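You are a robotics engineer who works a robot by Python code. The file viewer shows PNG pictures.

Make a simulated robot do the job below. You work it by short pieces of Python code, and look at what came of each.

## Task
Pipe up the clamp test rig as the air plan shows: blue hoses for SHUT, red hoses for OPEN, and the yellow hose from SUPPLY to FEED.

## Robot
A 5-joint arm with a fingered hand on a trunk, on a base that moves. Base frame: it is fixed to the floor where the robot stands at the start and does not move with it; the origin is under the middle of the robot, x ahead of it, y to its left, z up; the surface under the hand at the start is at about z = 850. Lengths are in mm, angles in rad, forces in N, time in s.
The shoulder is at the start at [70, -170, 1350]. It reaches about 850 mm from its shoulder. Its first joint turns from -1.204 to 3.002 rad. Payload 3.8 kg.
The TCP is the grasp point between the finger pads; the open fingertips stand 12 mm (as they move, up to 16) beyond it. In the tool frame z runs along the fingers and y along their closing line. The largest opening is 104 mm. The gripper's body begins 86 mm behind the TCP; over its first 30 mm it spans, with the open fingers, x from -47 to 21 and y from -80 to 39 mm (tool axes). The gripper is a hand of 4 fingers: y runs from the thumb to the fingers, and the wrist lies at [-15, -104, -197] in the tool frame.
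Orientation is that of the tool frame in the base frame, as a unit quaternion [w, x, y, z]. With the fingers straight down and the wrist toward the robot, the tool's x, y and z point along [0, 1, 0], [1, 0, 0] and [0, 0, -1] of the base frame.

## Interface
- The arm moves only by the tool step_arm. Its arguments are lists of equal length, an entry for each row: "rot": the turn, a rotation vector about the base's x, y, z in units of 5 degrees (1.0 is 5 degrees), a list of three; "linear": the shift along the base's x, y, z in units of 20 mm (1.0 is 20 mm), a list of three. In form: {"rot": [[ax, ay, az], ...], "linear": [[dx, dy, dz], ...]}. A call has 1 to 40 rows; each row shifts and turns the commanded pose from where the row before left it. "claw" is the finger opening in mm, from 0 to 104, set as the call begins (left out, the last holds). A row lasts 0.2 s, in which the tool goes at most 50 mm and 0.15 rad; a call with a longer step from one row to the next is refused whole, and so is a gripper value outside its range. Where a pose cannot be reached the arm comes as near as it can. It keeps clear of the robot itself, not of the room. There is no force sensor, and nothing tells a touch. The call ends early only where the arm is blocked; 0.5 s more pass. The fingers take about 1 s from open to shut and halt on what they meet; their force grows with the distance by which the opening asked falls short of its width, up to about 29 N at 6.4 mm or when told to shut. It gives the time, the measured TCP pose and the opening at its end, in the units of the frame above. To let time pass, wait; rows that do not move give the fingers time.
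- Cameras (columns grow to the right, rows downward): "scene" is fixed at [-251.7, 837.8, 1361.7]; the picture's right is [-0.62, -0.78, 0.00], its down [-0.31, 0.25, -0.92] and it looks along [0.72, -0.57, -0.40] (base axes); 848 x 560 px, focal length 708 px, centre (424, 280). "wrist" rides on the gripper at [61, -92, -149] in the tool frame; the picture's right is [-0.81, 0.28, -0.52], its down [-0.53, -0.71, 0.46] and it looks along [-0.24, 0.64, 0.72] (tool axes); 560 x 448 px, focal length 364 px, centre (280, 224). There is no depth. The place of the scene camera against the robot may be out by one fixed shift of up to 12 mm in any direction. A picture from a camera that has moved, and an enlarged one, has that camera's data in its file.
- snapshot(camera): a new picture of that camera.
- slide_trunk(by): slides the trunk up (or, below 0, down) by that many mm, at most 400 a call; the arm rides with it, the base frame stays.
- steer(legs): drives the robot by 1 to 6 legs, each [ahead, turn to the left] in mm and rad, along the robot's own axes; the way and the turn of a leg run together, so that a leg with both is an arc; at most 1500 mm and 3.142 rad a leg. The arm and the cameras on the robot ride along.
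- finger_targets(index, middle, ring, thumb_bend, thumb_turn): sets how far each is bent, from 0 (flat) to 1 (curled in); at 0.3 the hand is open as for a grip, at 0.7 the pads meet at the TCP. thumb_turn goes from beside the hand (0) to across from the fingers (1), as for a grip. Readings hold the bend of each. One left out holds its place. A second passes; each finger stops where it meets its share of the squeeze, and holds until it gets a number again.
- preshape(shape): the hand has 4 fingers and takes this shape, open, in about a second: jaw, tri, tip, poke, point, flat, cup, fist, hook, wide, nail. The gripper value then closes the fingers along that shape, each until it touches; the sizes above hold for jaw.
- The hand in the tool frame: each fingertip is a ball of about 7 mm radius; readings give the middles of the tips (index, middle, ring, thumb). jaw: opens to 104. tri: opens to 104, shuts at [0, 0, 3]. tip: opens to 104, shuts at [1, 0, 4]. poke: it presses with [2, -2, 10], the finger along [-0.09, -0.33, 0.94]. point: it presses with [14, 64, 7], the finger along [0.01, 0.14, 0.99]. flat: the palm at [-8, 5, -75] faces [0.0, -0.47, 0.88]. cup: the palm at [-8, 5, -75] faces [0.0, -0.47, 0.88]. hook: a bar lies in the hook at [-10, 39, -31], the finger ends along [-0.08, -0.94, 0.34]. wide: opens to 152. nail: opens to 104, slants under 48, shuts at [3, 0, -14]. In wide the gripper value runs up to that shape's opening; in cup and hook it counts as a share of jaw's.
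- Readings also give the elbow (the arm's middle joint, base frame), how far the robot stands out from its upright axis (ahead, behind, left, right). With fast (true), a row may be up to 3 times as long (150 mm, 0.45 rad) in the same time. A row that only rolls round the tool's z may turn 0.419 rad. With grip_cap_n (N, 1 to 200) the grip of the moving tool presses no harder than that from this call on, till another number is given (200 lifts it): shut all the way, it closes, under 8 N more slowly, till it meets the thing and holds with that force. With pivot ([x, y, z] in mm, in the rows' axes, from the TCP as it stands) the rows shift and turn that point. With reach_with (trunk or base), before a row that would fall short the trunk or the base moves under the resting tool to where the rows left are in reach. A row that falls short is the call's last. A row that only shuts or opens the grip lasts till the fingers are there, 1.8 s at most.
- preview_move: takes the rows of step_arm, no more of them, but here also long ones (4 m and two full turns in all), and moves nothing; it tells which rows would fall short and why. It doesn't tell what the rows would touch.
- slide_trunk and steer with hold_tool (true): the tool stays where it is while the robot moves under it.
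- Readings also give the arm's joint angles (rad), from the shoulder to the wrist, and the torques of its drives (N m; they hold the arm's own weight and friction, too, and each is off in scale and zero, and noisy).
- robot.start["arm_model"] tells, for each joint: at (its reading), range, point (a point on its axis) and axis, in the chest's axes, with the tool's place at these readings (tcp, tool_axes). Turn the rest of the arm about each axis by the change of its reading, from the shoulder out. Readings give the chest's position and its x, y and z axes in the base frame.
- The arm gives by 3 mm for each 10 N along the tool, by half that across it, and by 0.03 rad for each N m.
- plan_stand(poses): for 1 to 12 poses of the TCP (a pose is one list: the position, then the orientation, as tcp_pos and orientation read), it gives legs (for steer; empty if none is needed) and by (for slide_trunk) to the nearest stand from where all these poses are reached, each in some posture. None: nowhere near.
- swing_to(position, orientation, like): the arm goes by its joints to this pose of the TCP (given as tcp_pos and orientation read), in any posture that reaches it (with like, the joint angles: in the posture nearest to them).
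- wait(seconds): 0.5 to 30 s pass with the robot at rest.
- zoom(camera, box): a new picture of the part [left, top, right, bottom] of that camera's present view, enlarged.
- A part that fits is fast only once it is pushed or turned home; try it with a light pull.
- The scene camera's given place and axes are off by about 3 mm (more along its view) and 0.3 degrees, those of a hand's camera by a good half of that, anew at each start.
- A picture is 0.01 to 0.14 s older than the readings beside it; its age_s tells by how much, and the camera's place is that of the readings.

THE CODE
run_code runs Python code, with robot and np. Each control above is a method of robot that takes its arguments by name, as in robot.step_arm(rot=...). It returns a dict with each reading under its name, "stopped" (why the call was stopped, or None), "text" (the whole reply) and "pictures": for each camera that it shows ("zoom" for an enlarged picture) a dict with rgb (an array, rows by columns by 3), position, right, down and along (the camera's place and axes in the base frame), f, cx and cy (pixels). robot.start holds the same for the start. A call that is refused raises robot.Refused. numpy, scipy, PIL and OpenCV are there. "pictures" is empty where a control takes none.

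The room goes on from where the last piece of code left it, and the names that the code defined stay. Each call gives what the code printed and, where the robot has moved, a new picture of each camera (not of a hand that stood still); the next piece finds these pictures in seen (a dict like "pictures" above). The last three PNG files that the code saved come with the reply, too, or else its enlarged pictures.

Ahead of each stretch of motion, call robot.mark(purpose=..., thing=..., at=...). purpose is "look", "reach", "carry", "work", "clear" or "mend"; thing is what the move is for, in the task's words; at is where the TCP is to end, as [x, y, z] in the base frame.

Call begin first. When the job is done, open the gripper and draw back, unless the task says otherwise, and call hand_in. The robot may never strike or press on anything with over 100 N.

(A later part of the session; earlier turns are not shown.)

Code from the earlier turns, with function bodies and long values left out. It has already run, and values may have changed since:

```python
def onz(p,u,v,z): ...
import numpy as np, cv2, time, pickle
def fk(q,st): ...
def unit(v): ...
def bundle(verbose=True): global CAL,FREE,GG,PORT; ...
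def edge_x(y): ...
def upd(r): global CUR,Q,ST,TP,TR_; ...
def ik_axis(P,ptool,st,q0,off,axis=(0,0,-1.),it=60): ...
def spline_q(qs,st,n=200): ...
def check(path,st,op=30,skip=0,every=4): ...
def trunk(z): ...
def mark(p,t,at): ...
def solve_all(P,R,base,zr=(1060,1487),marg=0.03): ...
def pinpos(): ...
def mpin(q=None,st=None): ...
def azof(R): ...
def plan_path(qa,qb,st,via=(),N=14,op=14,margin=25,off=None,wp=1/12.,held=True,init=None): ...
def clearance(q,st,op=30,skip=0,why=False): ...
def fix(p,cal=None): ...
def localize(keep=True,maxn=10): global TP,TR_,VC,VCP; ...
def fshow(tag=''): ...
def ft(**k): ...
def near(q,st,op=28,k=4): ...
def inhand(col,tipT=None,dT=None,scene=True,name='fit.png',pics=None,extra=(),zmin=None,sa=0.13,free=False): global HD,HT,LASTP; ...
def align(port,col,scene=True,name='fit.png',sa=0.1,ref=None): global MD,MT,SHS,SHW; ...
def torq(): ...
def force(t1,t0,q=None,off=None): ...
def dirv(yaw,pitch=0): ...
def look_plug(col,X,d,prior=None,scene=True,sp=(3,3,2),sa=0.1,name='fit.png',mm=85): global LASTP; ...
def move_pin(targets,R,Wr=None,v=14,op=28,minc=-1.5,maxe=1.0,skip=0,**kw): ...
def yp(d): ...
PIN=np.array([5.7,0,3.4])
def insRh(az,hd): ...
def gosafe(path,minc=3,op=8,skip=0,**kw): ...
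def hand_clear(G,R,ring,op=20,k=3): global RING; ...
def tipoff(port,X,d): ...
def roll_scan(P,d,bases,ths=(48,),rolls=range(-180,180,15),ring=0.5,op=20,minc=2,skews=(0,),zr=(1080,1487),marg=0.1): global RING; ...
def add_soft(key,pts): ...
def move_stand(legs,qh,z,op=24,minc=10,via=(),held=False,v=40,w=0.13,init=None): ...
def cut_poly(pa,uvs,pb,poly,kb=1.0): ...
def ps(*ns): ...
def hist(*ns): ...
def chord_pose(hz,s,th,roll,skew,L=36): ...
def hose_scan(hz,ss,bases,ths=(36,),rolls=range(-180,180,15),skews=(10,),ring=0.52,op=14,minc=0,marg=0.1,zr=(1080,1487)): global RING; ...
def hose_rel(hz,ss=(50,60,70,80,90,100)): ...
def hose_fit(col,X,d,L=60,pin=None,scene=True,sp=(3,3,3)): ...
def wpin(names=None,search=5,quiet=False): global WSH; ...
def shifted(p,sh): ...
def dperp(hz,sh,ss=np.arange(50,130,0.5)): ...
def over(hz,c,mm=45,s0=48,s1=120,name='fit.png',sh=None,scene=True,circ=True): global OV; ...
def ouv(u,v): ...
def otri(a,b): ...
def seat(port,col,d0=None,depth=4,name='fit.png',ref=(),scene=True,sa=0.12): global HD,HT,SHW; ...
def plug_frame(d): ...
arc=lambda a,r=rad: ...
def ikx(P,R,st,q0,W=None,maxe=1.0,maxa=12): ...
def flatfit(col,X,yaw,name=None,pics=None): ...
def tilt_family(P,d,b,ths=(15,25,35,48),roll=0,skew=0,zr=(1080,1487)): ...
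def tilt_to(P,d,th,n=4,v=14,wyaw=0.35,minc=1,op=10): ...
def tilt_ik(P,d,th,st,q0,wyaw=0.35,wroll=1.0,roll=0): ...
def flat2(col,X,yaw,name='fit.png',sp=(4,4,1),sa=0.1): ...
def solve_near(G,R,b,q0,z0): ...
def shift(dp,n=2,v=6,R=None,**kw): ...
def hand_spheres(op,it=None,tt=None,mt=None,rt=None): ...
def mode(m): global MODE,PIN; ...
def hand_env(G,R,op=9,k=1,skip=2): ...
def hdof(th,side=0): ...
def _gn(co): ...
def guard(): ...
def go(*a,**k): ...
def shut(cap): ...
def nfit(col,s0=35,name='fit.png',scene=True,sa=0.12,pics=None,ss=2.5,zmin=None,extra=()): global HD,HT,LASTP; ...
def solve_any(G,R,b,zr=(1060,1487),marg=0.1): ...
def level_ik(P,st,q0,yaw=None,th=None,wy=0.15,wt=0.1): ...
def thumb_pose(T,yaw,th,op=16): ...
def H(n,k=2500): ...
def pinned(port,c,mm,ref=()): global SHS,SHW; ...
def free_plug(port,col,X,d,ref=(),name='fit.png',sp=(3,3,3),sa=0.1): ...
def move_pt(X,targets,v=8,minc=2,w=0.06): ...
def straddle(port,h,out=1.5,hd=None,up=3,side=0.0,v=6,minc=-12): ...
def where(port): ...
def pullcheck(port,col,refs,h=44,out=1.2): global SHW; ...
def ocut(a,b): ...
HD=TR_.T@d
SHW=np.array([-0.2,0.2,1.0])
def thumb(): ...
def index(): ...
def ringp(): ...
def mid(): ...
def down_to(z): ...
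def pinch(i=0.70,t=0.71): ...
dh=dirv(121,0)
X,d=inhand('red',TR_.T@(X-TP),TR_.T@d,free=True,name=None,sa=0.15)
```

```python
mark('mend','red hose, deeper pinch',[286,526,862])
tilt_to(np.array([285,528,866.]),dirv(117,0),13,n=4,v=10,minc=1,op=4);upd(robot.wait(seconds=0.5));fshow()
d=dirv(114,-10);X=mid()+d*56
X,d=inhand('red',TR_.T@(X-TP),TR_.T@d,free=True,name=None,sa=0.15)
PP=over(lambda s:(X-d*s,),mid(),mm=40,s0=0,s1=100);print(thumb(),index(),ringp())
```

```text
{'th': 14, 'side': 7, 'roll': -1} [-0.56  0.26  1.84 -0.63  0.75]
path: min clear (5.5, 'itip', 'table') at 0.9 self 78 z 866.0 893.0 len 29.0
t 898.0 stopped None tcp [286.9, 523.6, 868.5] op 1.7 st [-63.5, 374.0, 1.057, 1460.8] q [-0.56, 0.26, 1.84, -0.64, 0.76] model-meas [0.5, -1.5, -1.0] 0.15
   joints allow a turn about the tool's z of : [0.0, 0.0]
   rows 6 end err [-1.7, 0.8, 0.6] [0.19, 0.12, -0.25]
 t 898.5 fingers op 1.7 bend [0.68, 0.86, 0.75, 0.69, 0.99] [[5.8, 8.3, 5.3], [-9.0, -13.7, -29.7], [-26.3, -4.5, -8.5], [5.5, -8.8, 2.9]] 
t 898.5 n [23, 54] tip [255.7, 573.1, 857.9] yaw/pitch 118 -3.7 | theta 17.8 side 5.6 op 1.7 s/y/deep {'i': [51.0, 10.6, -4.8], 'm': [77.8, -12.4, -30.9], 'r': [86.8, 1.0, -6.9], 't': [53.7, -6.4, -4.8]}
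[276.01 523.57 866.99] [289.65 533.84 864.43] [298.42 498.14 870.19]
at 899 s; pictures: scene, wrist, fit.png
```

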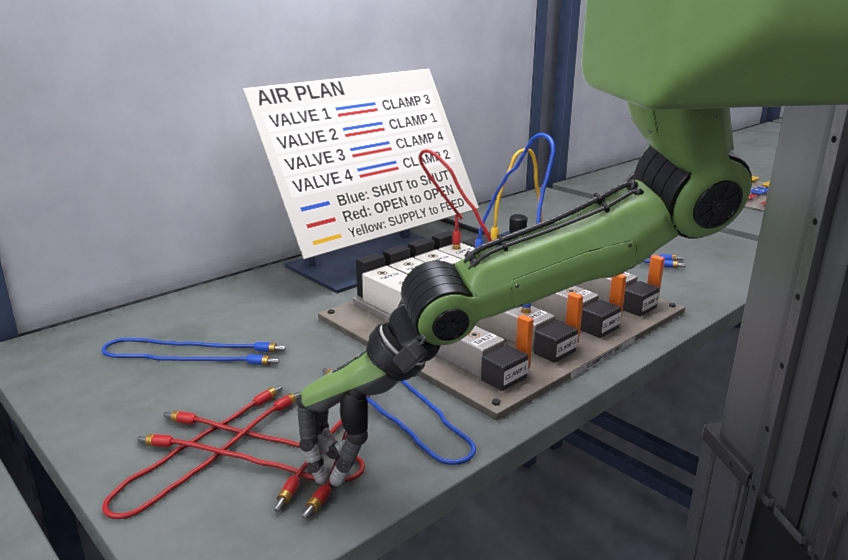

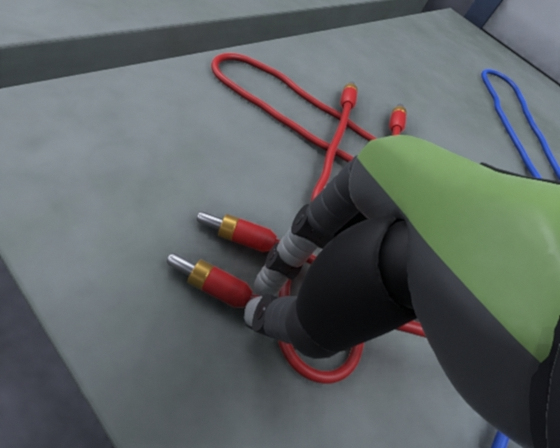

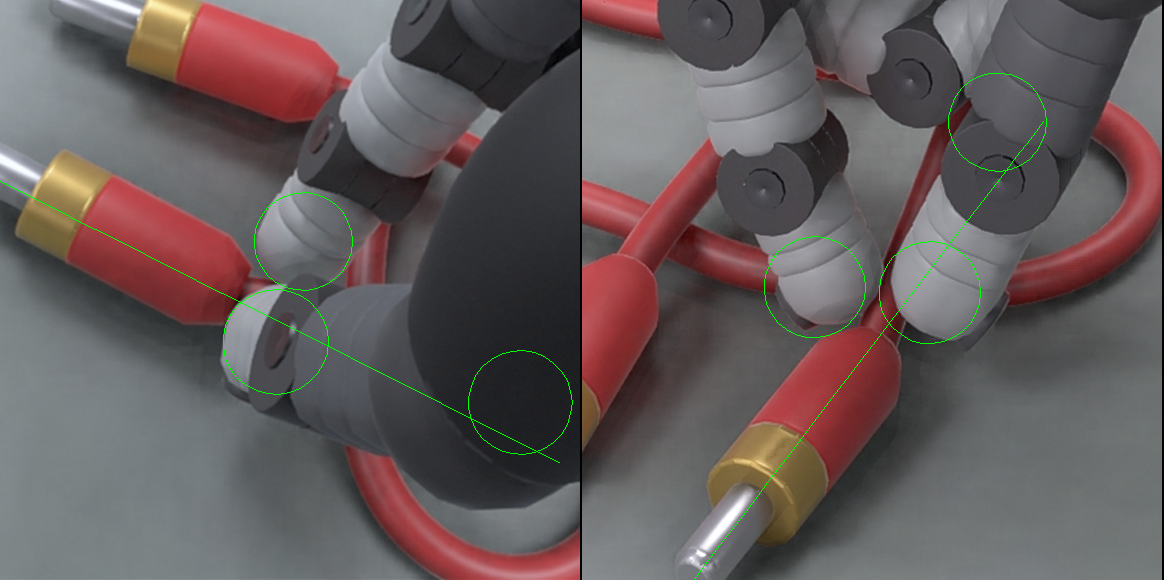

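```python
ft(index=0.648,thumb_bend=0.662,thumb_turn=0.965);upd(robot.wait(seconds=0.5))
TREF=torq();m=mid();move_pt(m,[m-dh*0.7+[0,0,860.0-m[2]]],v=4,minc=-3);print(force(torq(),TREF)[0],thumb(),index(),ringp())
X,d=look_plug('red',X,d,None,name=None,sp=(2,2,1),sa=0.06)
PP=over(lambda s:(X-d*s,),mid(),mm=33,s0=0,s1=100)
```

```text
{'index': 0.648, 'thumb_bend': 0.662, 'thumb_turn': 0.965} t 899.4 fingers op 12.8 bend [0.65, 0.86, 0.75, 0.66, 0.99] [[6.4, 13.9, 4.2], [-9.0, -13.7, -29.7], [-25.6, -3.3, -8.6], [4.8, -14.0, 3.0]] 
t 900.6 az 128 op 12.8 clear 4
[ 0.6 -2.5  2.8] [272.16 517.42 861.59] [294.25 534.54 860.34] [299.15 496.65 865.28]
fit n [18, 71] err 0.11 tip [248.5, 570.3, 854.7] yaw 128.4 pitch -10.8
  theta 25.0 side -4.1 {'i': [56.5, 13.7, -4.6], 'm': [82.7, -15.8, 19.7], 'r': [89.6, -5.9, -6.5], 't': [56.5, -14.2, -4.2]} op 12.8
at 901 s; pictures: scene, wrist, fit.png
```

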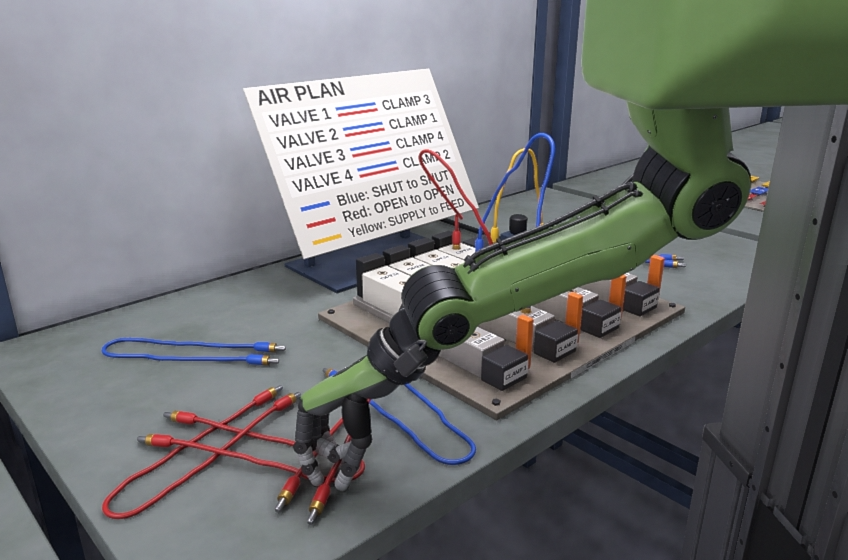

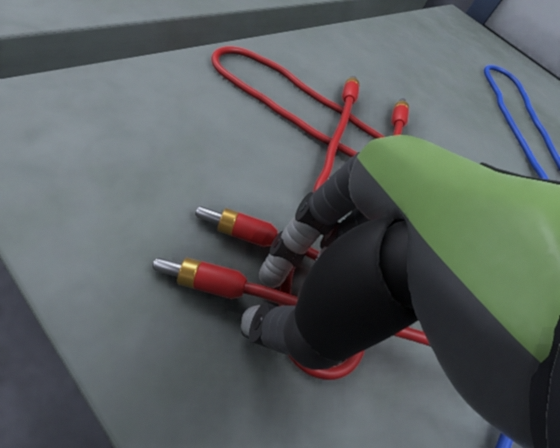

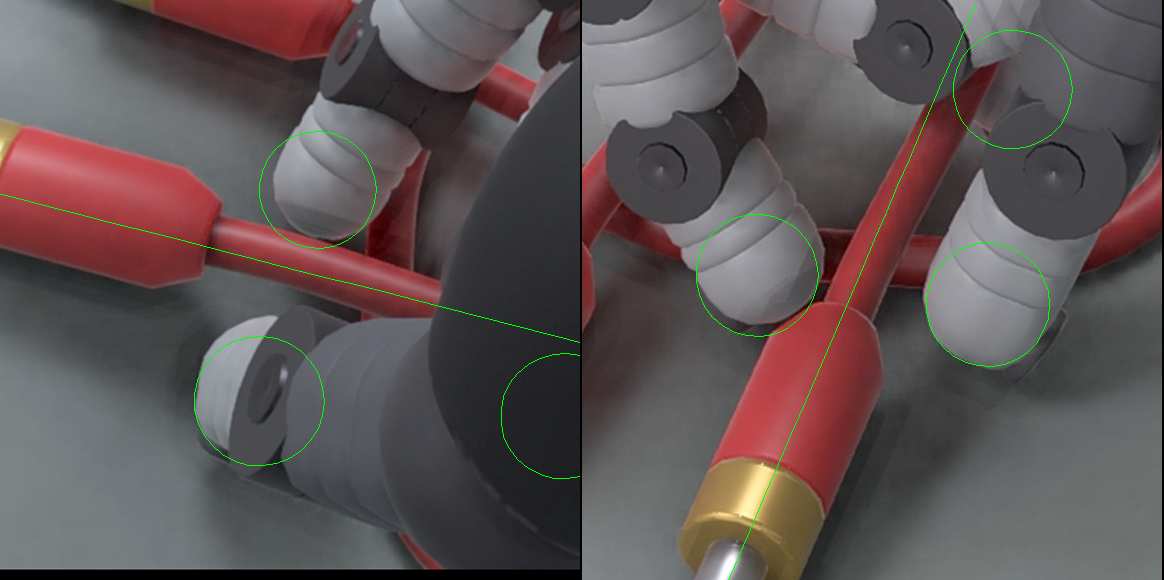

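```python
m=mid();move_pt(m,[m+[0,0,5]],v=4,minc=-3)
X,d=look_plug('red',X,unit(d+[0,0,-0.05]),lambda X,d:[(X[2]-854.4)/0.3],name=None,sp=(1.5,1.5,1),sa=0.05)
pinch();fshow()
mark('carry','red hose to VALVE 3 OPEN',PORT['V3O']+[0,0,62])
m=mpin();move_pt(m,[m+[0,0,12],m+[2,-4,30]],v=10,minc=-3);upd(robot.wait(seconds=0.5));fshow()
d=dirv(125,-24);X=mid()+d*56
X,d=inhand('red',TR_.T@(X-TP),TR_.T@d,free=True,name=None,sa=0.15)
PP=over(lambda s:(X-d*s,),mid(),mm=33,s0=0,s1=100)
```

```text
t 901.3 az 128 op 12.8 clear 4
fit n [26, 60] err 0.13 tip [247.9, 570.0, 854.2] yaw 128.6 pitch -16.0
  theta 30.2 side -4.2 {'i': [56.0, 16.3, -4.7], 'm': [84.3, -13.4, 16.8], 'r': [88.8, -3.3, -9.8], 't': [56.0, -11.6, -4.5]} op 12.8
{'index': 0.7, 'thumb_bend': 0.71, 'thumb_turn': 0.965} t 902.1 fingers op 3.1 bend [0.68, 0.86, 0.75, 0.7, 0.99] [[6.0, 9.1, 4.2], [-9.0, -13.7, -29.7], [-25.8, -3.6, -8.2], [6.1, -9.2, 3.3]] 
   pinch op 3.1 apart 18.3
 t 902.6 fingers op 3.1 bend [0.68, 0.86, 0.75, 0.7, 0.99] [[6.0, 9.1, 4.2], [-9.0, -13.7, -29.7], [-25.8, -3.6, -8.2], [6.1, -9.2, 3.3]] 
t 904.3 az 127 op 3.1 clear 8
 t 904.8 fingers op 3.1 bend [0.68, 0.86, 0.75, 0.7, 0.99] [[6.0, 9.1, 4.2], [-9.0, -13.7, -29.7], [-25.8, -3.6, -8.2], [6.1, -9.2, 3.3]] 
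t 904.8 n [36, 60] tip [251.4, 562.7, 875.9] yaw/pitch 131 -25.4 | theta 39.4 side -5.9 op 3.1 s/y/deep {'i': [56.1, 11.3, 4.8], 'm': [86.6, -15.5, -10.8], 'r': [87.0, -4.2, 16.0], 't': [54.7, -7.0, 4.8]}
at 905 s; pictures: scene, wrist, fit.png
```

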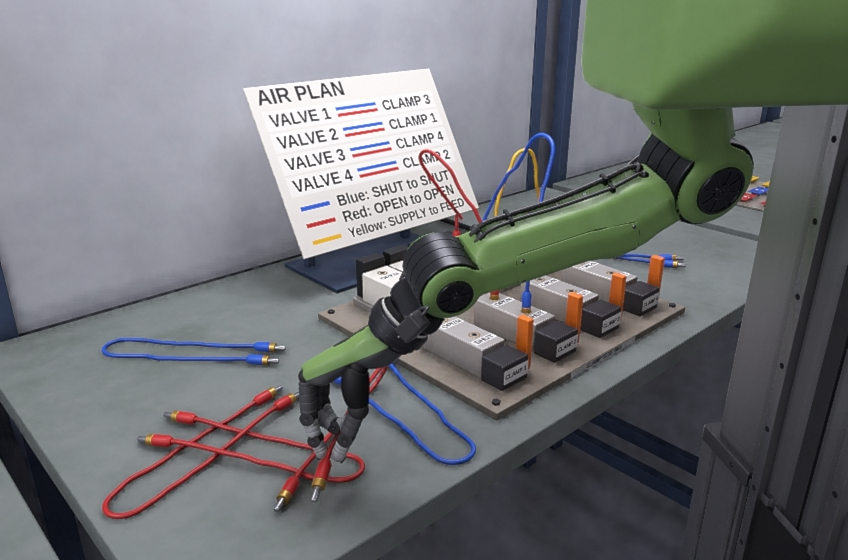

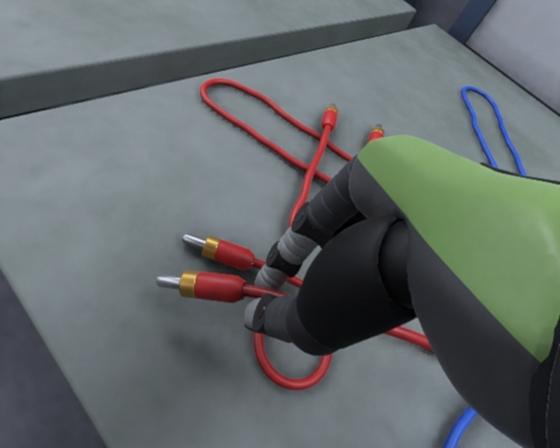

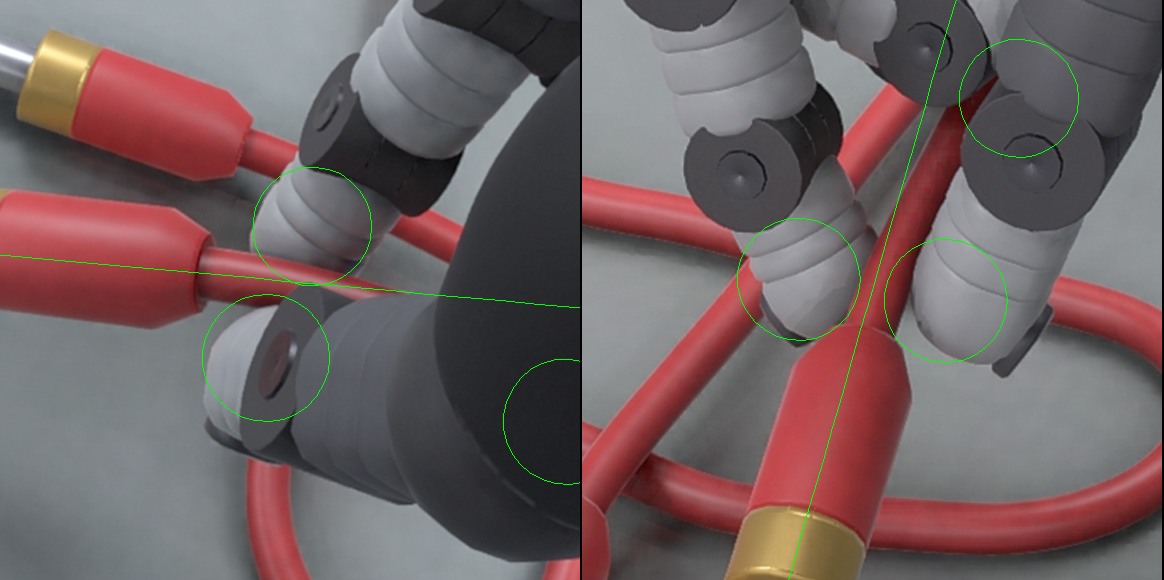

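```python
RING=np.array(CUR['fingertips'][2]);hd=hdof(36,-3);B3=np.r_[ST[:2],0.75]
R=insRh(-95,hd);(qi,zi),=solve_all(PORT['V3O']+[0,0,60]-R@PIN,R,B3,(1100,1487),0.08)[:1];print(qi.round(2),zi)
for z in (1484,):
  q=qi
  for P_ in ((609,116,1130),(615,200,1180),(620,300,1230),(620,350,1290),(560,330,1300),(520,250,1300)):
    q,e,a=ik_axis(np.array(P_,float),hd,np.r_[B3,z],q,PIN);print(z,P_,q.round(2),round(e,1),round(a,1),round(azof(fk(q,np.r_[B3,z])[1])),mpin(q,np.r_[ST[:3],z]).round(),clearance(q,np.r_[B3,z],6,0,True))
```

```text
[-0.18  1.11  1.72 -1.7   0.64] 1311.5956581802332
1484 (609, 116, 1130) [-0.36  1.18  1.76 -1.51  0.74] 0.0 0.0 -83 [ 656.  331. 1130.] (26.9, 'tmcp', 'arch', 'self', 237, 'ua')
1484 (615, 200, 1180) [-0.29  1.2   1.97 -1.52  0.57] 0.0 0.0 -68 [ 636.  413. 1180.] (70.8, 'ttip', 'arch', 'self', 239, 'ua')
1484 (620, 300, 1230) [-0.05  1.04  2.1  -1.48  0.17] 0.0 0.0 -50 [ 610.  510. 1230.] (142.5, 'fa', 'arch', 'self', 221, 'ua')
1484 (620, 350, 1290) [ 0.24  0.87  2.15 -1.64 -0.15] 0.0 0.0 -47 [ 595.  558. 1290.] (133.6, 'fa', 'arch', 'self', 193, 'ua')
1484 (560, 330, 1300) [ 0.15  0.94  2.37 -1.86 -0.02] 0.0 0.0 -51 [ 544.  521. 1300.] (131.8, 'fa', 'arch', 'self', 206, 'ua')
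1484 (520, 250, 1300) [ 0.08  1.08  2.41 -1.98  0.26] 52.6 6.3 -57 [ 543.  482. 1311.] (146.8, 'fa', 'arch', 'self', 210, 'fa')
at 905 s; pictures: none, as the robot has not moved
```

```python
st=np.r_[B3,ST[3]]
q1,e,a=ik_axis(np.array([590,290,1270.]),hd,st,np.array([0.1,1.0,2.2,-1.7,0.1]),PIN);print(q1.round(2),e,a,mpin(q1,ST).round(),azof(fk(q1,st)[1]))
path=plan_path(Q,q1,ST,via=[(350,470,990),(470,440,1120)],op=6,wa=1.5);check(path,ST,6)
for q in path[::20]: t,R_,_,_=fk(q,ST);print((t+R_@PIN).round(),yp(R_@HD),round(azof(R_)),q.round(2))
```

```text
[ 0.14  1.01  2.22 -1.85  0.09] 1.2271304134403591e-13 8.537736462515939e-07 [ 585.  491. 1270.] -60.66197936518109
path: min clear (36.0, 'itip', 'table') at 0.0 self 84 z 896.0 1277.0 len 504.0
[286. 523. 894.] (131, -25) 127 [-0.6   0.3   1.96 -0.71  0.81]
[309. 499. 930.] (137, -34) 155 [-0.62  0.43  2.11 -0.94  0.78]
[333. 480. 967.] (143, -43) -88 [-0.61  0.55  2.24 -1.16  0.74]
[ 362.  465. 1004.] (149, -52) -65 [-0.58  0.66  2.33 -1.35  0.7 ]
[ 395.  454. 1040.] (156, -61) -58 [-0.52  0.77  2.38 -1.52  0.64]
[ 431.  445. 1077.] (166, -69) -54 [-0.45  0.86  2.39 -1.67  0.57]
[ 465.  440. 1115.] (-178, -75) -53 [-0.36  0.93  2.39 -1.78  0.49]
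[ 498.  443. 1153.] (-157, -79) -51 [-0.26  0.98  2.37 -1.85  0.39]
[ 528.  454. 1192.] (-135, -81) -49 [-0.14  1.01  2.33 -1.88  0.29]
[ 558.  471. 1231.] (-114, -83) -47 [ 0.    1.02  2.28 -1.88  0.19]
at 905 s; pictures: none, as the robot has not moved
```

```python
gosafe(path[:121],minc=10,op=6,v=24,w=0.11,acc=6);fshow();rest=path[120:]
```

```text
path: min clear (36.0, 'itip', 'table') at 0.0 self 84 z 896.0 1121.0 len 300.0
t 908.6 stopped None tcp [467.4, 438.0, 1122.3] op 3.1 st [-63.3, 373.9, 1.057, 1460.8] q [-0.36, 0.93, 2.39, -1.78, 0.49] model-meas [-0.2, 0.1, -1.7] 0.13
   joints allow a turn about the tool's z of : [0.0, 0.0]
   rows 17 end err [-0.4, -2.7, 0.4] [0.04, 0.09, -0.36]
 t 908.6 fingers op 3.1 bend [0.68, 0.86, 0.75, 0.7, 0.99] [[5.9, 9.7, 5.8], [-9.0, -13.7, -29.7], [-27.0, -3.2, -7.9], [6.1, -9.2, 3.3]]
at 909 s; pictures: scene, wrist
```

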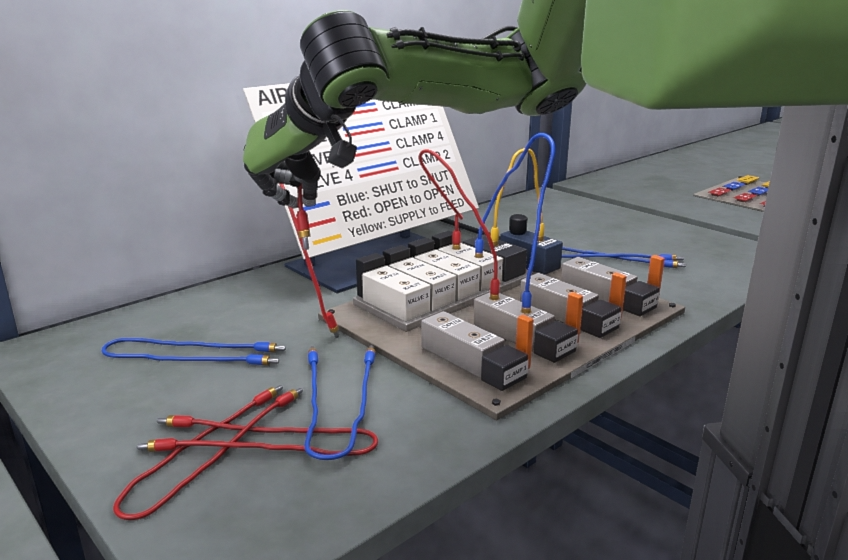

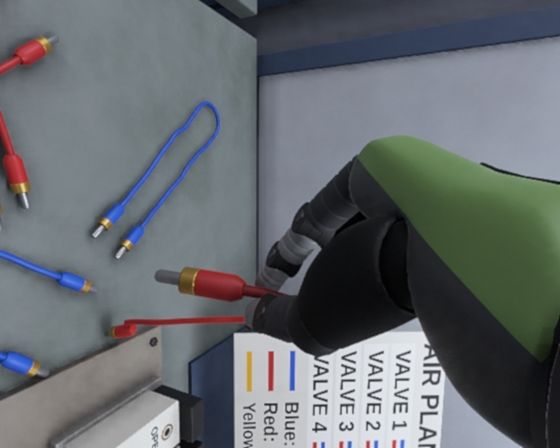

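```python
PP=over(None,np.array([570,335,890.]),mm=90,circ=False)
for h in (1.057,0.9):
  b=np.r_[ST[:2],h]
  for az in (-130,-120,-110,-100,-90,-80):
    row=[]
    for h_,hh in ((hd,58),(hdof(31,-1),34)):
        R=insRh(az,h_);row+=[(q.round(2).tolist(),round(z),[(n[0],n[1],round(n[2])) for n in near(q,np.r_[b,z],6,2)]) for q,z in solve_all(PORT['V3O']+[0,0,hh]-R@PIN,R,b,(1100,1487),0.08)]
    if row: print(b[2],az,row)
```

```text
1.057 -130 [([0.07, 0.91, 0.66, -1.55, 0.95], 1453, [('rtip', 'arch', 14), ('rdip', 'arch', 23)]), ([0.08, 0.95, 0.7, -1.65, 0.85], 1397, [('idip', 'sol3', 18), ('itip', 'sol3', 20)])]
1.057 -120 [([-0.09, 0.9, 0.83, -1.49, 0.98], 1473, [('rtip', 'arch', 13), ('rdip', 'arch', 24)]), ([-0.08, 0.93, 0.86, -1.57, 0.88], 1422, [('idip', 'sol3', 18), ('itip', 'sol3', 20)])]
1.057 -110 [([-0.25, 0.91, 1.01, -1.43, 1.01], 1480, [('rtip', 'arch', 13), ('rdip', 'arch', 26)]), ([-0.24, 0.94, 1.03, -1.51, 0.91], 1433, [('idip', 'sol3', 18), ('itip', 'sol3', 19)])]
1.057 -100 [([-0.43, 0.96, 1.18, -1.37, 1.05], 1476, [('rtip', 'arch', 13), ('palm2', 'arch', 27)]), ([-0.41, 0.97, 1.2, -1.45, 0.96], 1433, [('idip', 'sol3', 18), ('itip', 'sol3', 19)])]
1.057 -90 [([-0.63, 1.04, 1.35, -1.29, 1.14], 1464, [('rtip', 'arch', 14), ('palm2', 'arch', 20)]), ([-0.61, 1.05, 1.36, -1.37, 1.04], 1424, [('idip', 'sol3', 18), ('itip', 'sol3', 18)])]
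1.057 -80 [([-0.9, 1.2, 1.5, -1.22, 1.33], 1443, [('flange', 'arch', 10), ('rtip', 'arch', 15)]), ([-0.86, 1.18, 1.51, -1.3, 1.21], 1408, [('itip', 'sol3', 18), ('idip', 'sol3', 19)])]
0.9 -120 [([-0.04, 1.0, 1.25, -1.8, 0.82], 1370, [('rtip', 'arch', 13), ('rdip', 'arch', 24)]), ([-0.01, 1.05, 1.28, -1.9, 0.7], 1306, [('idip', 'sol3', 18), ('itip', 'sol3', 20)])]
0.9 -110 [([-0.18, 1.01, 1.35, -1.68, 0.84], 1391, [('rtip', 'arch', 13), ('rdip', 'arch', 26)]), ([-0.15, 1.04, 1.38, -1.78, 0.74], 1335, [('idip', 'sol3', 18), ('itip', 'sol3', 19)])]
0.9 -100 [([-0.33, 1.04, 1.45, -1.56, 0.88], 1403, [('rtip', 'arch', 13), ('palm2', 'arch', 27)]), ([-0.3, 1.07, 1.47, -1.65, 0.78], 1353, [('idip', 'sol3', 18), ('itip', 'sol3', 19)])]
0.9 -90 [([-0.5, 1.11, 1.55, -1.44, 0.96], 1407, [('rtip', 'arch', 14), ('palm2', 'arch', 20)]), ([-0.47, 1.13, 1.57, -1.53, 0.86], 1361, [('idip', 'sol3', 18), ('itip', 'sol3', 18)])]
0.9 -80 [([-0.72, 1.25, 1.64, -1.32, 1.11], 1403, [('flange', 'arch', 10), ('rtip', 'arch', 15)]), ([-0.69, 1.25, 1.66, -1.4, 1.0], 1362, [('itip', 'sol3', 18), ('idip', 'sol3', 19)])]
at 910 s; pictures: fit.png
```

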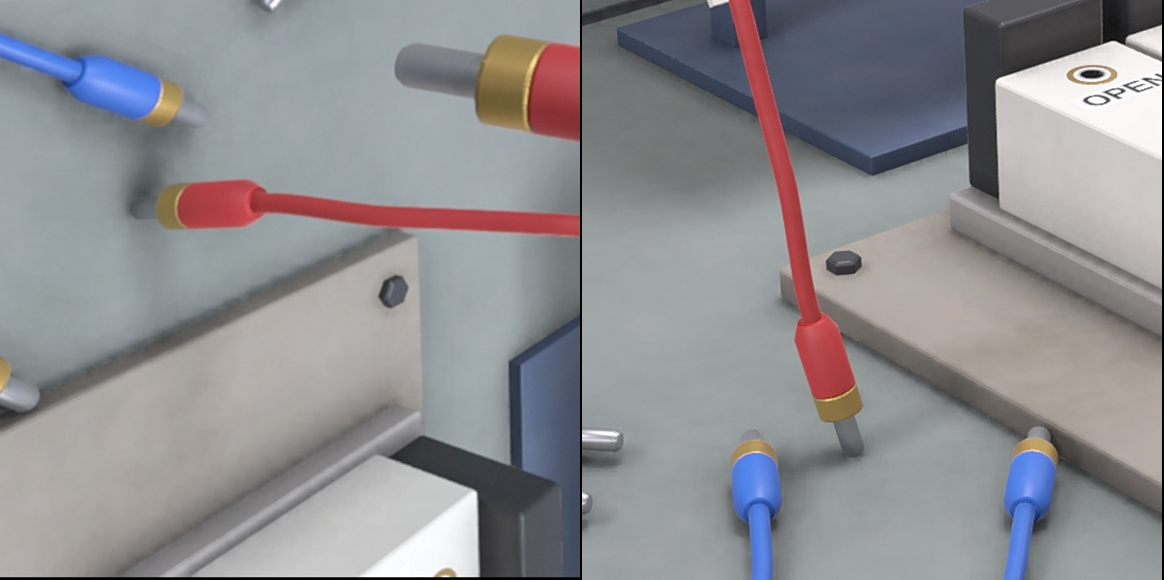

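```python
Xt=otri((137,210),(852,452));Xt2=otri((262,199),(810,320));print(yp(unit(Xt-Xt2)),Xt-mid())
m=mid();move_pt(m,[m+[12,0,35],m+[50,5,48],m+[88,10,40]],v=20,w=0.1);upd(robot.wait(seconds=1.5))
PP=over(None,np.array([620,370,930.]),mm=110,circ=False)
```

```text
tri [545.2 359.9 852.1] gap 0.2
   tri [553.3 368.3 896.6] gap 2.3
(-134, -75) [  79.23  -79.   -262.86]
Traceback (most recent call last):
  File "code519", line 2, in <module>
    m=mid();move_pt(m,[m+[12,0,35],m+[50,5,48],m+[88,10,40]],v=20,w=0.1);upd(robot.wait(seconds=1.5))
            ~~~~~~~^^^^^^^^^^^^^^^^^^^^^^^^^^^^^^^^^^^^^^^^^^^^^^^^^^^^^
RuntimeError: move_pt: out of reach
at 910 s; pictures: none, as the robot has not moved
```

```python
m=pinpos();move_pin([m+[12,0,35],m+[50,5,48],m+[85,10,42]],TR_,v=20,op=6,minc=10,w=0.1);upd(robot.wait(seconds=1.5));print(azof(TR_),yp(TR_@HD))
PP=over(None,np.array([620,370,930.]),mm=110,circ=False)
```

```text
end err 0.0 [4.1 7.1 3. ] [('fa', 'arch', 152.1), ('fa', 'arch', 201.3), ('ua', 'arch', 214.4)]
path: min clear (134.7, 'fa', 'arch') at 0.0 self 171 z 1121.0 1169.0 len 116.0
t 912.0 stopped None tcp [551.0, 450.5, 1163.2] op 3.1 st [-63.2, 374.1, 1.057, 1460.8] q [-0.16, 0.99, 2.2, -1.78, 0.36] model-meas [-0.0, -0.8, -0.4] 0.09
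   joints allow a turn about the tool's z of : [0.0, 0.0]
   rows 10 end err [-0.5, 2.1, -1.3] [-0.01, 0.12, -0.02]
-53.059450984714545 (-155, -81)
at 914 s; pictures: scene, wrist, fit.png
```

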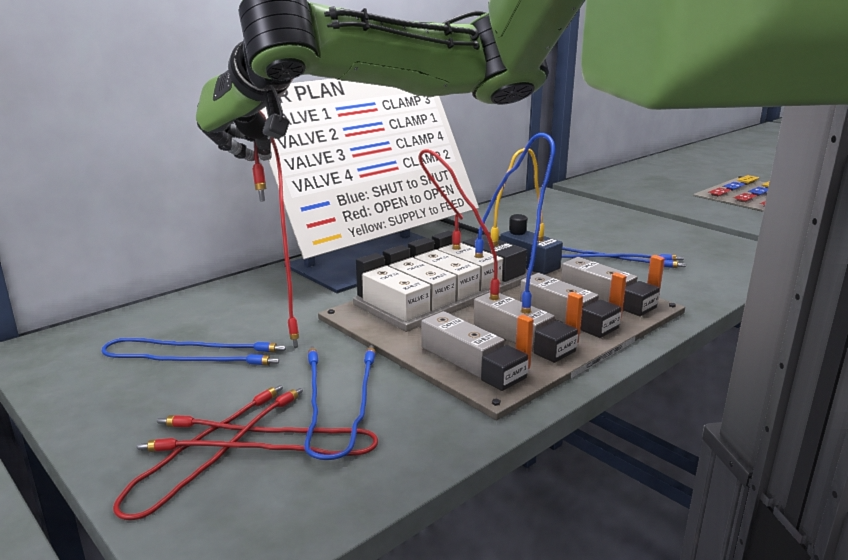

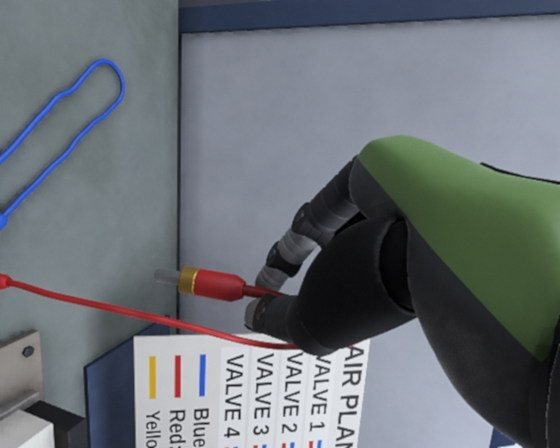

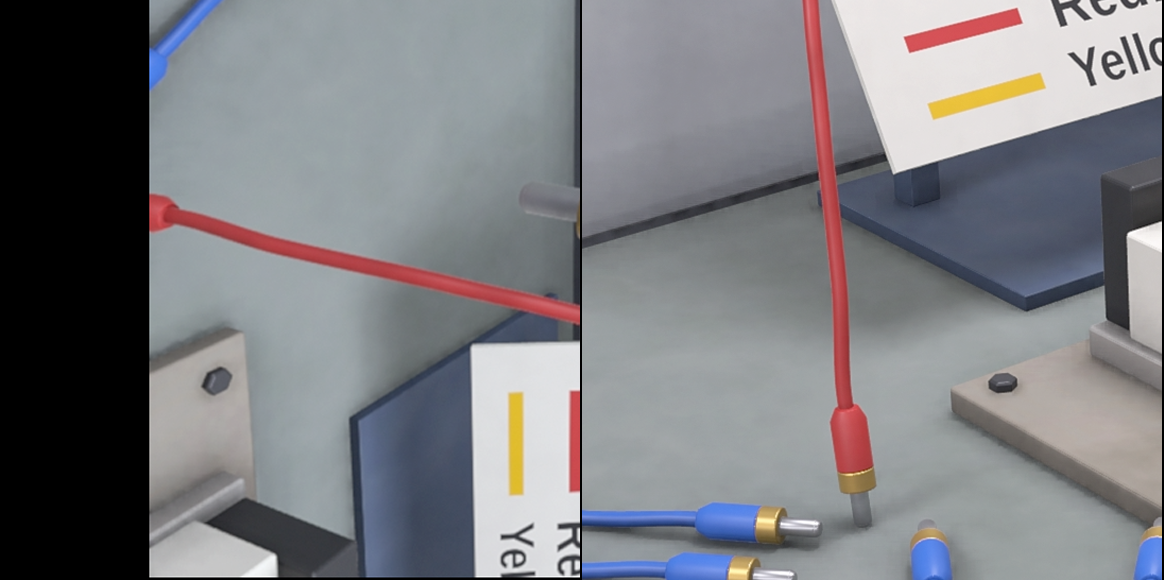

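```python
Xt2=otri((165,212),(843,408));print(Xt2-mid(),onz(fix(ouv(862,523)[0]),*ouv(862,523)[1],Xt2[2]-47.5))
hd=hdof(37,-3);R=insRh(-95,hd);(qi,zi),=solve_all(PORT['V3O']+[0,0,60]-R@PIN,R,ST,(1100,1487),0.08)[:1];print(qi.round(2),zi)
q=qi
for P_ in ((609,116,1000),(609,170,1005),(605,230,1015),(595,300,1040),(585,370,1090),(590,430,1140),(600,440,1175)):
    q,e,a=ik_axis(np.array(P_,float),hd,ST,q,PIN);print(P_,q.round(2),round(e,1),round(a,1),round(azof(fk(q,ST)[1])),near(q,ST,6,2))
```

```text
tri [595.2 399.9 898.7] gap 2.6
[  44.75  -50.67 -257.08] [590.91 396.56 851.21]
[-0.53  0.99  1.26 -1.31  1.1 ] 1478.3778134767058
(609, 116, 1000) [-0.94  1.22  1.51 -1.19  1.38] 0.0 0.0 -77 [('flange', 'arch', -1.3), ('palm2', 'arch', 3.3)]
(609, 170, 1005) [-0.73  1.14  1.56 -1.34  1.18] 0.0 0.0 -79 [('rtip', 'arch', 38.9), ('palm2', 'arch', 48.4)]
(605, 230, 1015) [-0.43  0.98  1.65 -1.6   0.9 ] 35.2 5.5 -87 [('itip', 'sol1', 69.9), ('idip', 'sol1', 73.2)]
(595, 300, 1040) [-0.72  1.13  2.03 -1.32  0.83] 85.8 15.9 -60 [('ttip', 'V1', 109.9), ('itip', 'V1', 115.6)]
(585, 370, 1090) [-0.45  1.02  2.12 -1.48  0.54] 72.5 12.9 -52 [('fa', 'arch', 139.0), ('fa', 'arch', 180.2)]
(590, 430, 1140) [-0.62  1.4   2.18 -1.28  0.79] 38.0 5.9 -32 [('fa', 'arch', 218.0), ('fa', 'arch', 234.7)]
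(600, 440, 1175) [-0.56  1.46  2.2  -1.25  0.79] 57.1 3.4 -24 [('fa', 'arch', 237.1), ('fa', 'arch', 250.1)]
at 914 s; pictures: none, as the robot has not moved
```

```python
qh,e,a=ik_axis(np.array([607,150,995.]),hd,ST,qi,PIN);print(qh.round(2),e,a,azof(fk(qh,ST)[1]))
path=plan_path(Q,qh,ST,via=[(552,390,1115),(565,300,1055),(595,210,1012)],op=6,wa=2);check(path,ST,6)
for q in path[::20]: t,R_,_,_=fk(q,ST);print((t+R_@PIN).round(),yp(R_@HD),round(azof(R_)),q.round(2))
gosafe(path[:131],minc=10,op=6,v=20,w=0.1,acc=5);rest=path[130:];fshow()
```

```text
[-0.73  1.11  1.51 -1.32  1.19] 2.1328801863655656e-12 1.9090959104164224e-06 -81.23464040781163
path: min clear (28.0, 'rtip', 'arch') at 1.0 self 214 z 1002.0 1163.0 len 350.0
[ 550.  451. 1157.] (-156, -81) -53 [-0.16  0.99  2.2  -1.78  0.36]
[ 551.  424. 1137.] (-156, -81) -58 [-0.23  1.02  2.16 -1.78  0.46]
[ 552.  395. 1118.] (-155, -80) -63 [-0.3   1.04  2.12 -1.78  0.56]
[ 554.  366. 1098.] (-155, -80) -68 [-0.37  1.06  2.06 -1.76  0.66]
[ 558.  335. 1077.] (-154, -81) -72 [-0.44  1.07  1.99 -1.73  0.75]
[ 564.  304. 1057.] (-153, -81) -75 [-0.5   1.07  1.92 -1.68  0.84]
[ 573.  273. 1040.] (-150, -82) -77 [-0.55  1.08  1.83 -1.62  0.92]
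[ 584.  241. 1025.] (-147, -83) -79 [-0.59  1.09  1.74 -1.55  1.  ]
[ 594.  210. 1013.] (-142, -84) -80 [-0.64  1.1   1.66 -1.47  1.07]
[ 603.  179. 1005.] (-134, -85) -81 [-0.68  1.11  1.58 -1.4   1.13]
path: min clear (87.4, 'rtip', 'arch') at 1.0 self 214 z 1039.0 1163.0 len 233.0
t 917.5 stopped None tcp [579.6, 257.6, 1040.4] op 3.1 st [-63.3, 373.8, 1.057, 1460.8] q [-0.58, 1.09, 1.79, -1.58, 0.96] model-meas [-0.3, -1.0, -1.1] 0.15
   joints allow a turn about the tool's z of : [0.0, 0.0]
   rows 16 end err [0.9, 0.8, 1.5] [-0.01, -0.14, 0.12]
 t 917.5 fingers op 3.1 bend [0.68, 0.86, 0.75, 0.7, 0.99] [[5.9, 9.7, 5.8], [-9.0, -13.7, -29.7], [-27.0, -3.2, -7.9], [6.1, -9.2, 3.3]]
at 918 s; pictures: scene, wrist
```

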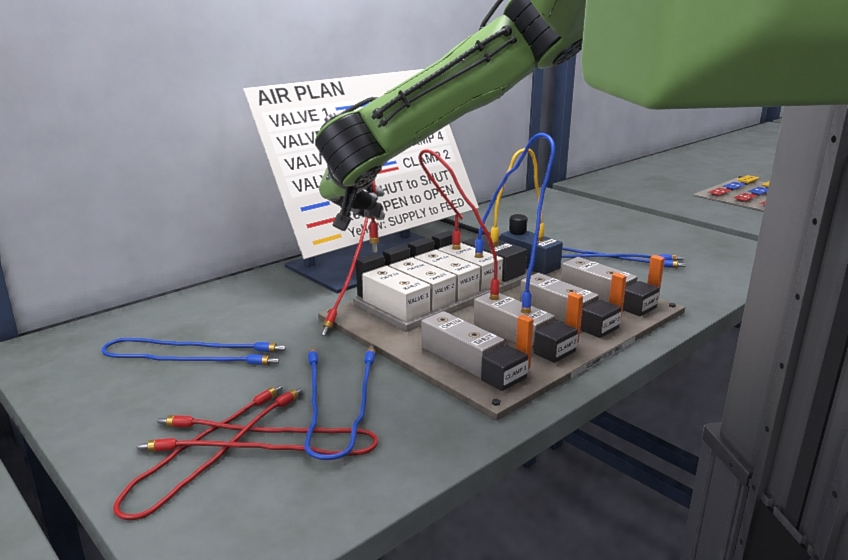

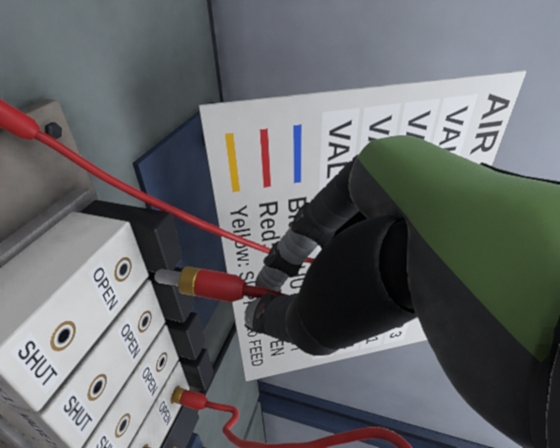

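```python
gosafe(rest,minc=10,op=6,v=14,w=0.1,acc=5);upd(robot.wait(seconds=0.5));fshow()
P=PORT['V3O'];pics,out=pinned('V3O',mid()+[0,-10,-45],100,['V2O','V2S']);print(out)
d=unit(TR_@hdof(34,-5));X=mid()+SHW+d*56
X,d=inhand('red',TR_.T@(X-TP),TR_.T@d,pics=pics,free=True,name=None,sa=0.15);print(X-P)
PP=over(lambda s:(X-d*s,),P+[0,20,40],mm=70,s0=0,s1=60,sh=SHW)
```

```text
path: min clear (27.9, 'rtip', 'arch') at 1.0 self 227 z 1002.0 1039.0 len 118.0
t 920.2 stopped None tcp [606.4, 148.9, 1001.9] op 3.1 st [-63.3, 373.9, 1.057, 1460.8] q [-0.73, 1.12, 1.51, -1.32, 1.2] model-meas [0.2, -0.2, 0.1] 0.14
   joints allow a turn about the tool's z of : [0.0, 0.0]
   rows 11 end err [-0.9, -1.4, -1.4] [-0.01, -0.06, 0.09]
 t 920.7 fingers op 3.1 bend [0.68, 0.86, 0.75, 0.7, 0.99] [[5.9, 9.7, 5.8], [-9.0, -13.7, -29.7], [-27.0, -3.2, -7.9], [6.1, -9.2, 3.3]] 
[[-0.3, -0.7, 1.1], [-0.1, -0.0, -0.1]]
t 920.7 n [46, 66] tip [609.5, 152.3, 938.6] yaw/pitch 67 -87.7 | theta 35.0 side -1.9 op 3.1 s/y/deep {'i': [55.7, 8.1, 1.2], 'm': [87.5, -18.5, -16.4], 'r': [90.1, -5.0, 10.4], 't': [56.4, -10.9, 1.2]}
[ 0.19 35.89 14.17]
at 921 s; pictures: scene, wrist, fit.png
```

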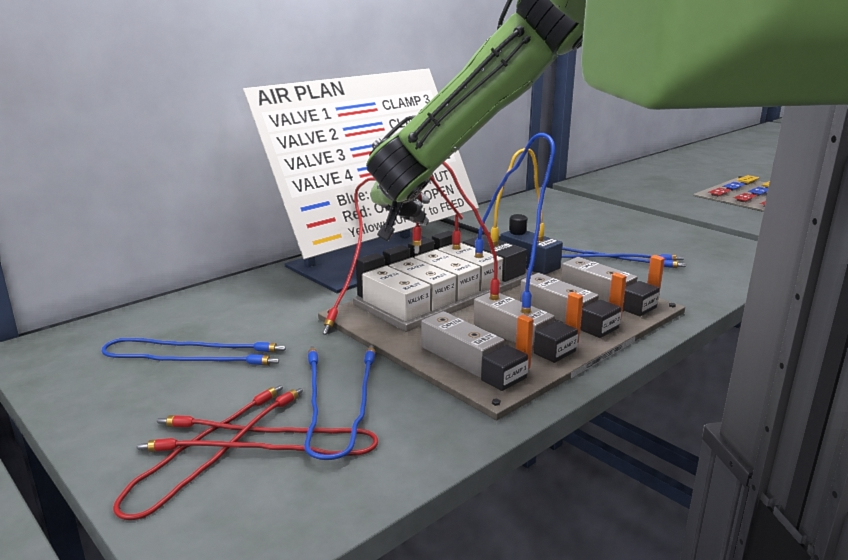

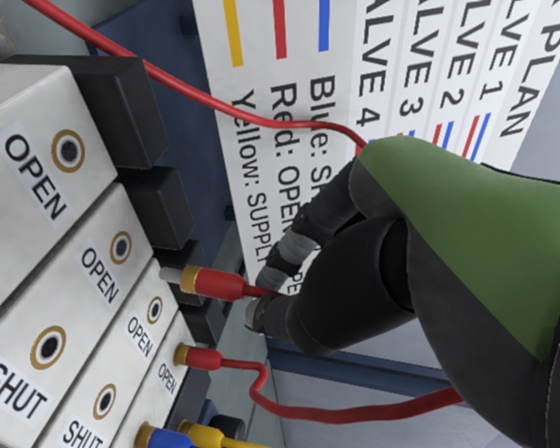

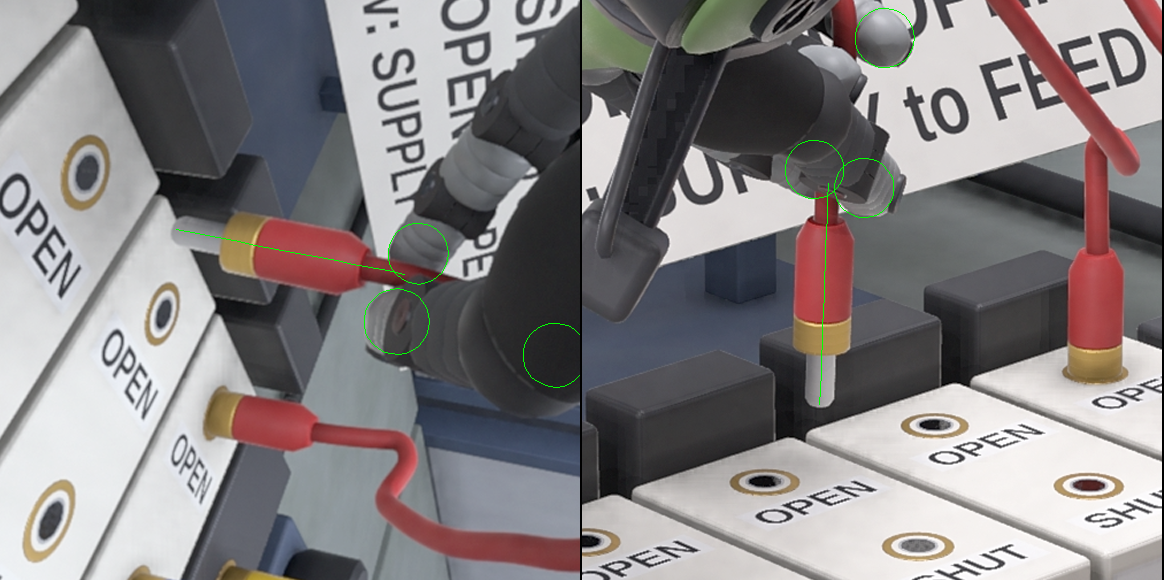

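```python
t,R_,_,_=fk(Q,ST);MT=R_.T@(X-t);MD=R_.T@d
qs=[Q]
for off in ([0,16,12],[0,3,9],[0,0,8]):
    q,e,a=ik_axis(P+off,MD,ST,qs[-1],MT);qs.append(q);assert e<0.3 and a<0.5
print(qs[-1].round(2),azof(fk(qs[-1],ST)[1]));gosafe(spline_q(qs,ST),minc=0,op=6,skip=1,v=10,w=0.07,acc=4,v1=3)
trunk(ST[3]-4.5)
HT=TR_.T@(X-TP) if False else TR_.T@(fk(Q,ST)[0]+fk(Q,ST)[1]@MT-TP);HD=MD.copy()
X,d=align('V3O','red',ref=['V2O'])
```

```text
[-0.76  1.11  1.43 -1.26  1.19] -82.85138954313031
path: min clear (13.1, 'rtip', 'arch') at 1.0 self 229 z 996.0 1002.0 len 34.0
t 922.3 stopped None tcp [608.7, 115.6, 995.7] op 3.1 st [-63.2, 373.8, 1.057, 1460.8] q [-0.75, 1.11, 1.43, -1.26, 1.18] model-meas [0.2, 0.3, 0.5] 0.1
   joints allow a turn about the tool's z of : [0.0, 0.0]
   rows 6 end err [1.3, 0.2, -0.2] [-0.09, 0.18, 0.06]
t 923.4 stopped None tcp [608.7, 116.2, 992.4] op 3.1 st [-63.2, 374.1, 1.057, 1458.6] q [-0.76, 1.1, 1.43, -1.26, 1.18] model-meas [-1.0, -1.4, 0.7] 0.1
t 923.4 n [63, 48] tip [608.7, 117.1, 927.6] yaw/pitch 123 -88.8 | theta 34.0 side -2.4 op 3.1 s/y/deep {'i': [57.1, 9.4, 0.2], 'm': [88.3, -17.6, -18.0], 'r': [91.4, -4.0, 8.8], 't': [57.5, -9.7, 0.2]}
   cam shifts [[-0.7, -0.8, 0.2], [-0.1, -0.0, -0.1]] tip-port [-0.59, 0.69, 3.22] tilt [-0.6, 1.0]
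at 925 s; pictures: scene, wrist, fit.png
```

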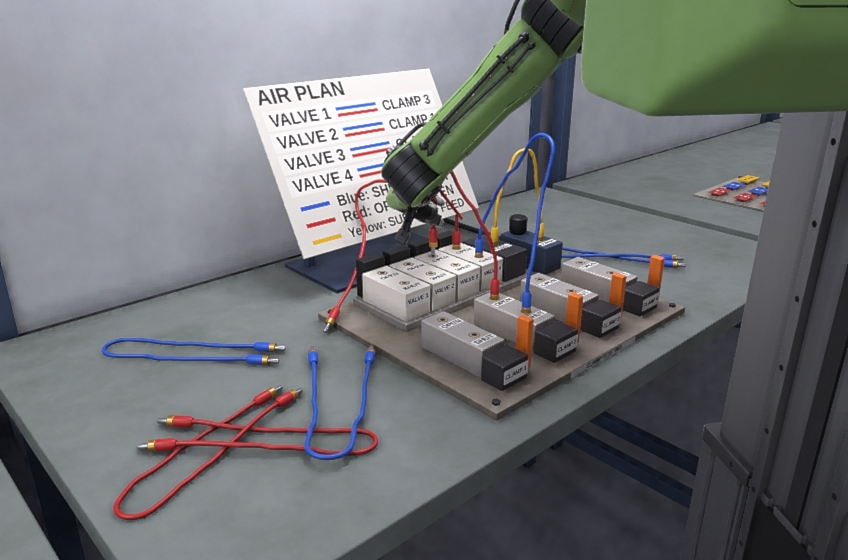

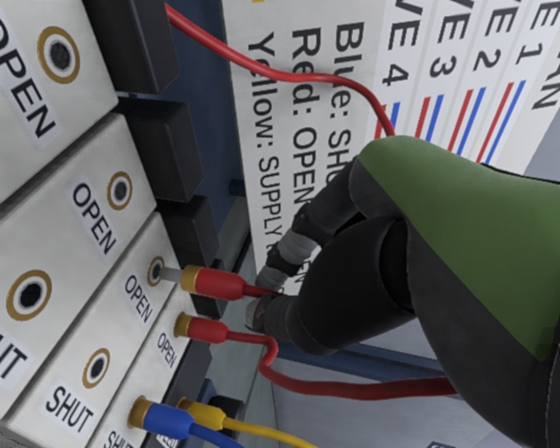

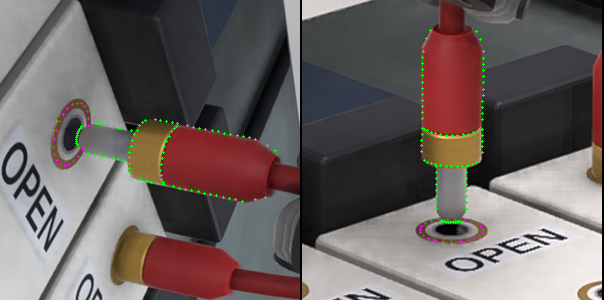

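```python
mark('work','red hose plug into VALVE 3 OPEN',P+[0,0,42])
move_pt(X,[P+[0,0,1.5],P+[0,0,-2.5]],v=3);pinch(0.71,0.72)
TREF=torq();trunk(ST[3]-14);print(force(torq(),TREF)[0],CUR['opening'])
SHW=wpin(['V2O','V3S','V2S']);X,d=seat('V3O','red',d0=np.zeros(3),depth=10,name=None);where('V3O')
PP=over(None,P+[0,0,28],mm=40,sh=SHW)
```

```text
t 926.8 az -86 op 3.1 clear 14
{'index': 0.71, 'thumb_bend': 0.72, 'thumb_turn': 0.965} t 928.0 fingers op 2.2 bend [0.69, 0.86, 0.75, 0.69, 0.99] [[6.7, 8.3, 4.3], [-9.0, -13.7, -29.7], [-27.0, -3.2, -7.9], [4.6, -8.7, 3.6]] 
   pinch op 2.2 apart 17.1
t 929.2 stopped None tcp [608.8, 115.8, 975.2] op 2.1 st [-65.0, 374.7, 1.057, 1443.6] q [-0.68, 1.07, 1.38, -1.28, 1.14] model-meas [-0.9, 0.6, -1.9] 0.18
[-1.2 -0.1  8.7] 2.1
wpin ['V2O', 'V3S', 'V2S'] [-1.5 -1.   1.9] res 0.09
seat n [41, 44] tip-port [0.0, 0.7, -9.1] top leans [0.3, -0.8]
  theta 33.9 side -2.1 {'i': [54.2, 6.1, -1.1], 'm': [85.4, -17.0, 18.3], 'r': [86.9, -6.4, -9.4], 't': [56.6, -11.8, -1.0]} op 2.1
  out/left/up  mid [1.1, -2.5, 46.3] index [1.3, 6.4, 45.0] thumb [0.9, -11.5, 47.5] az -86 op 2.1 [('rtip', 'arch', 18.1), ('itip', 'sol3', 26.0)]
at 929 s; pictures: scene, wrist, fit.png
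```

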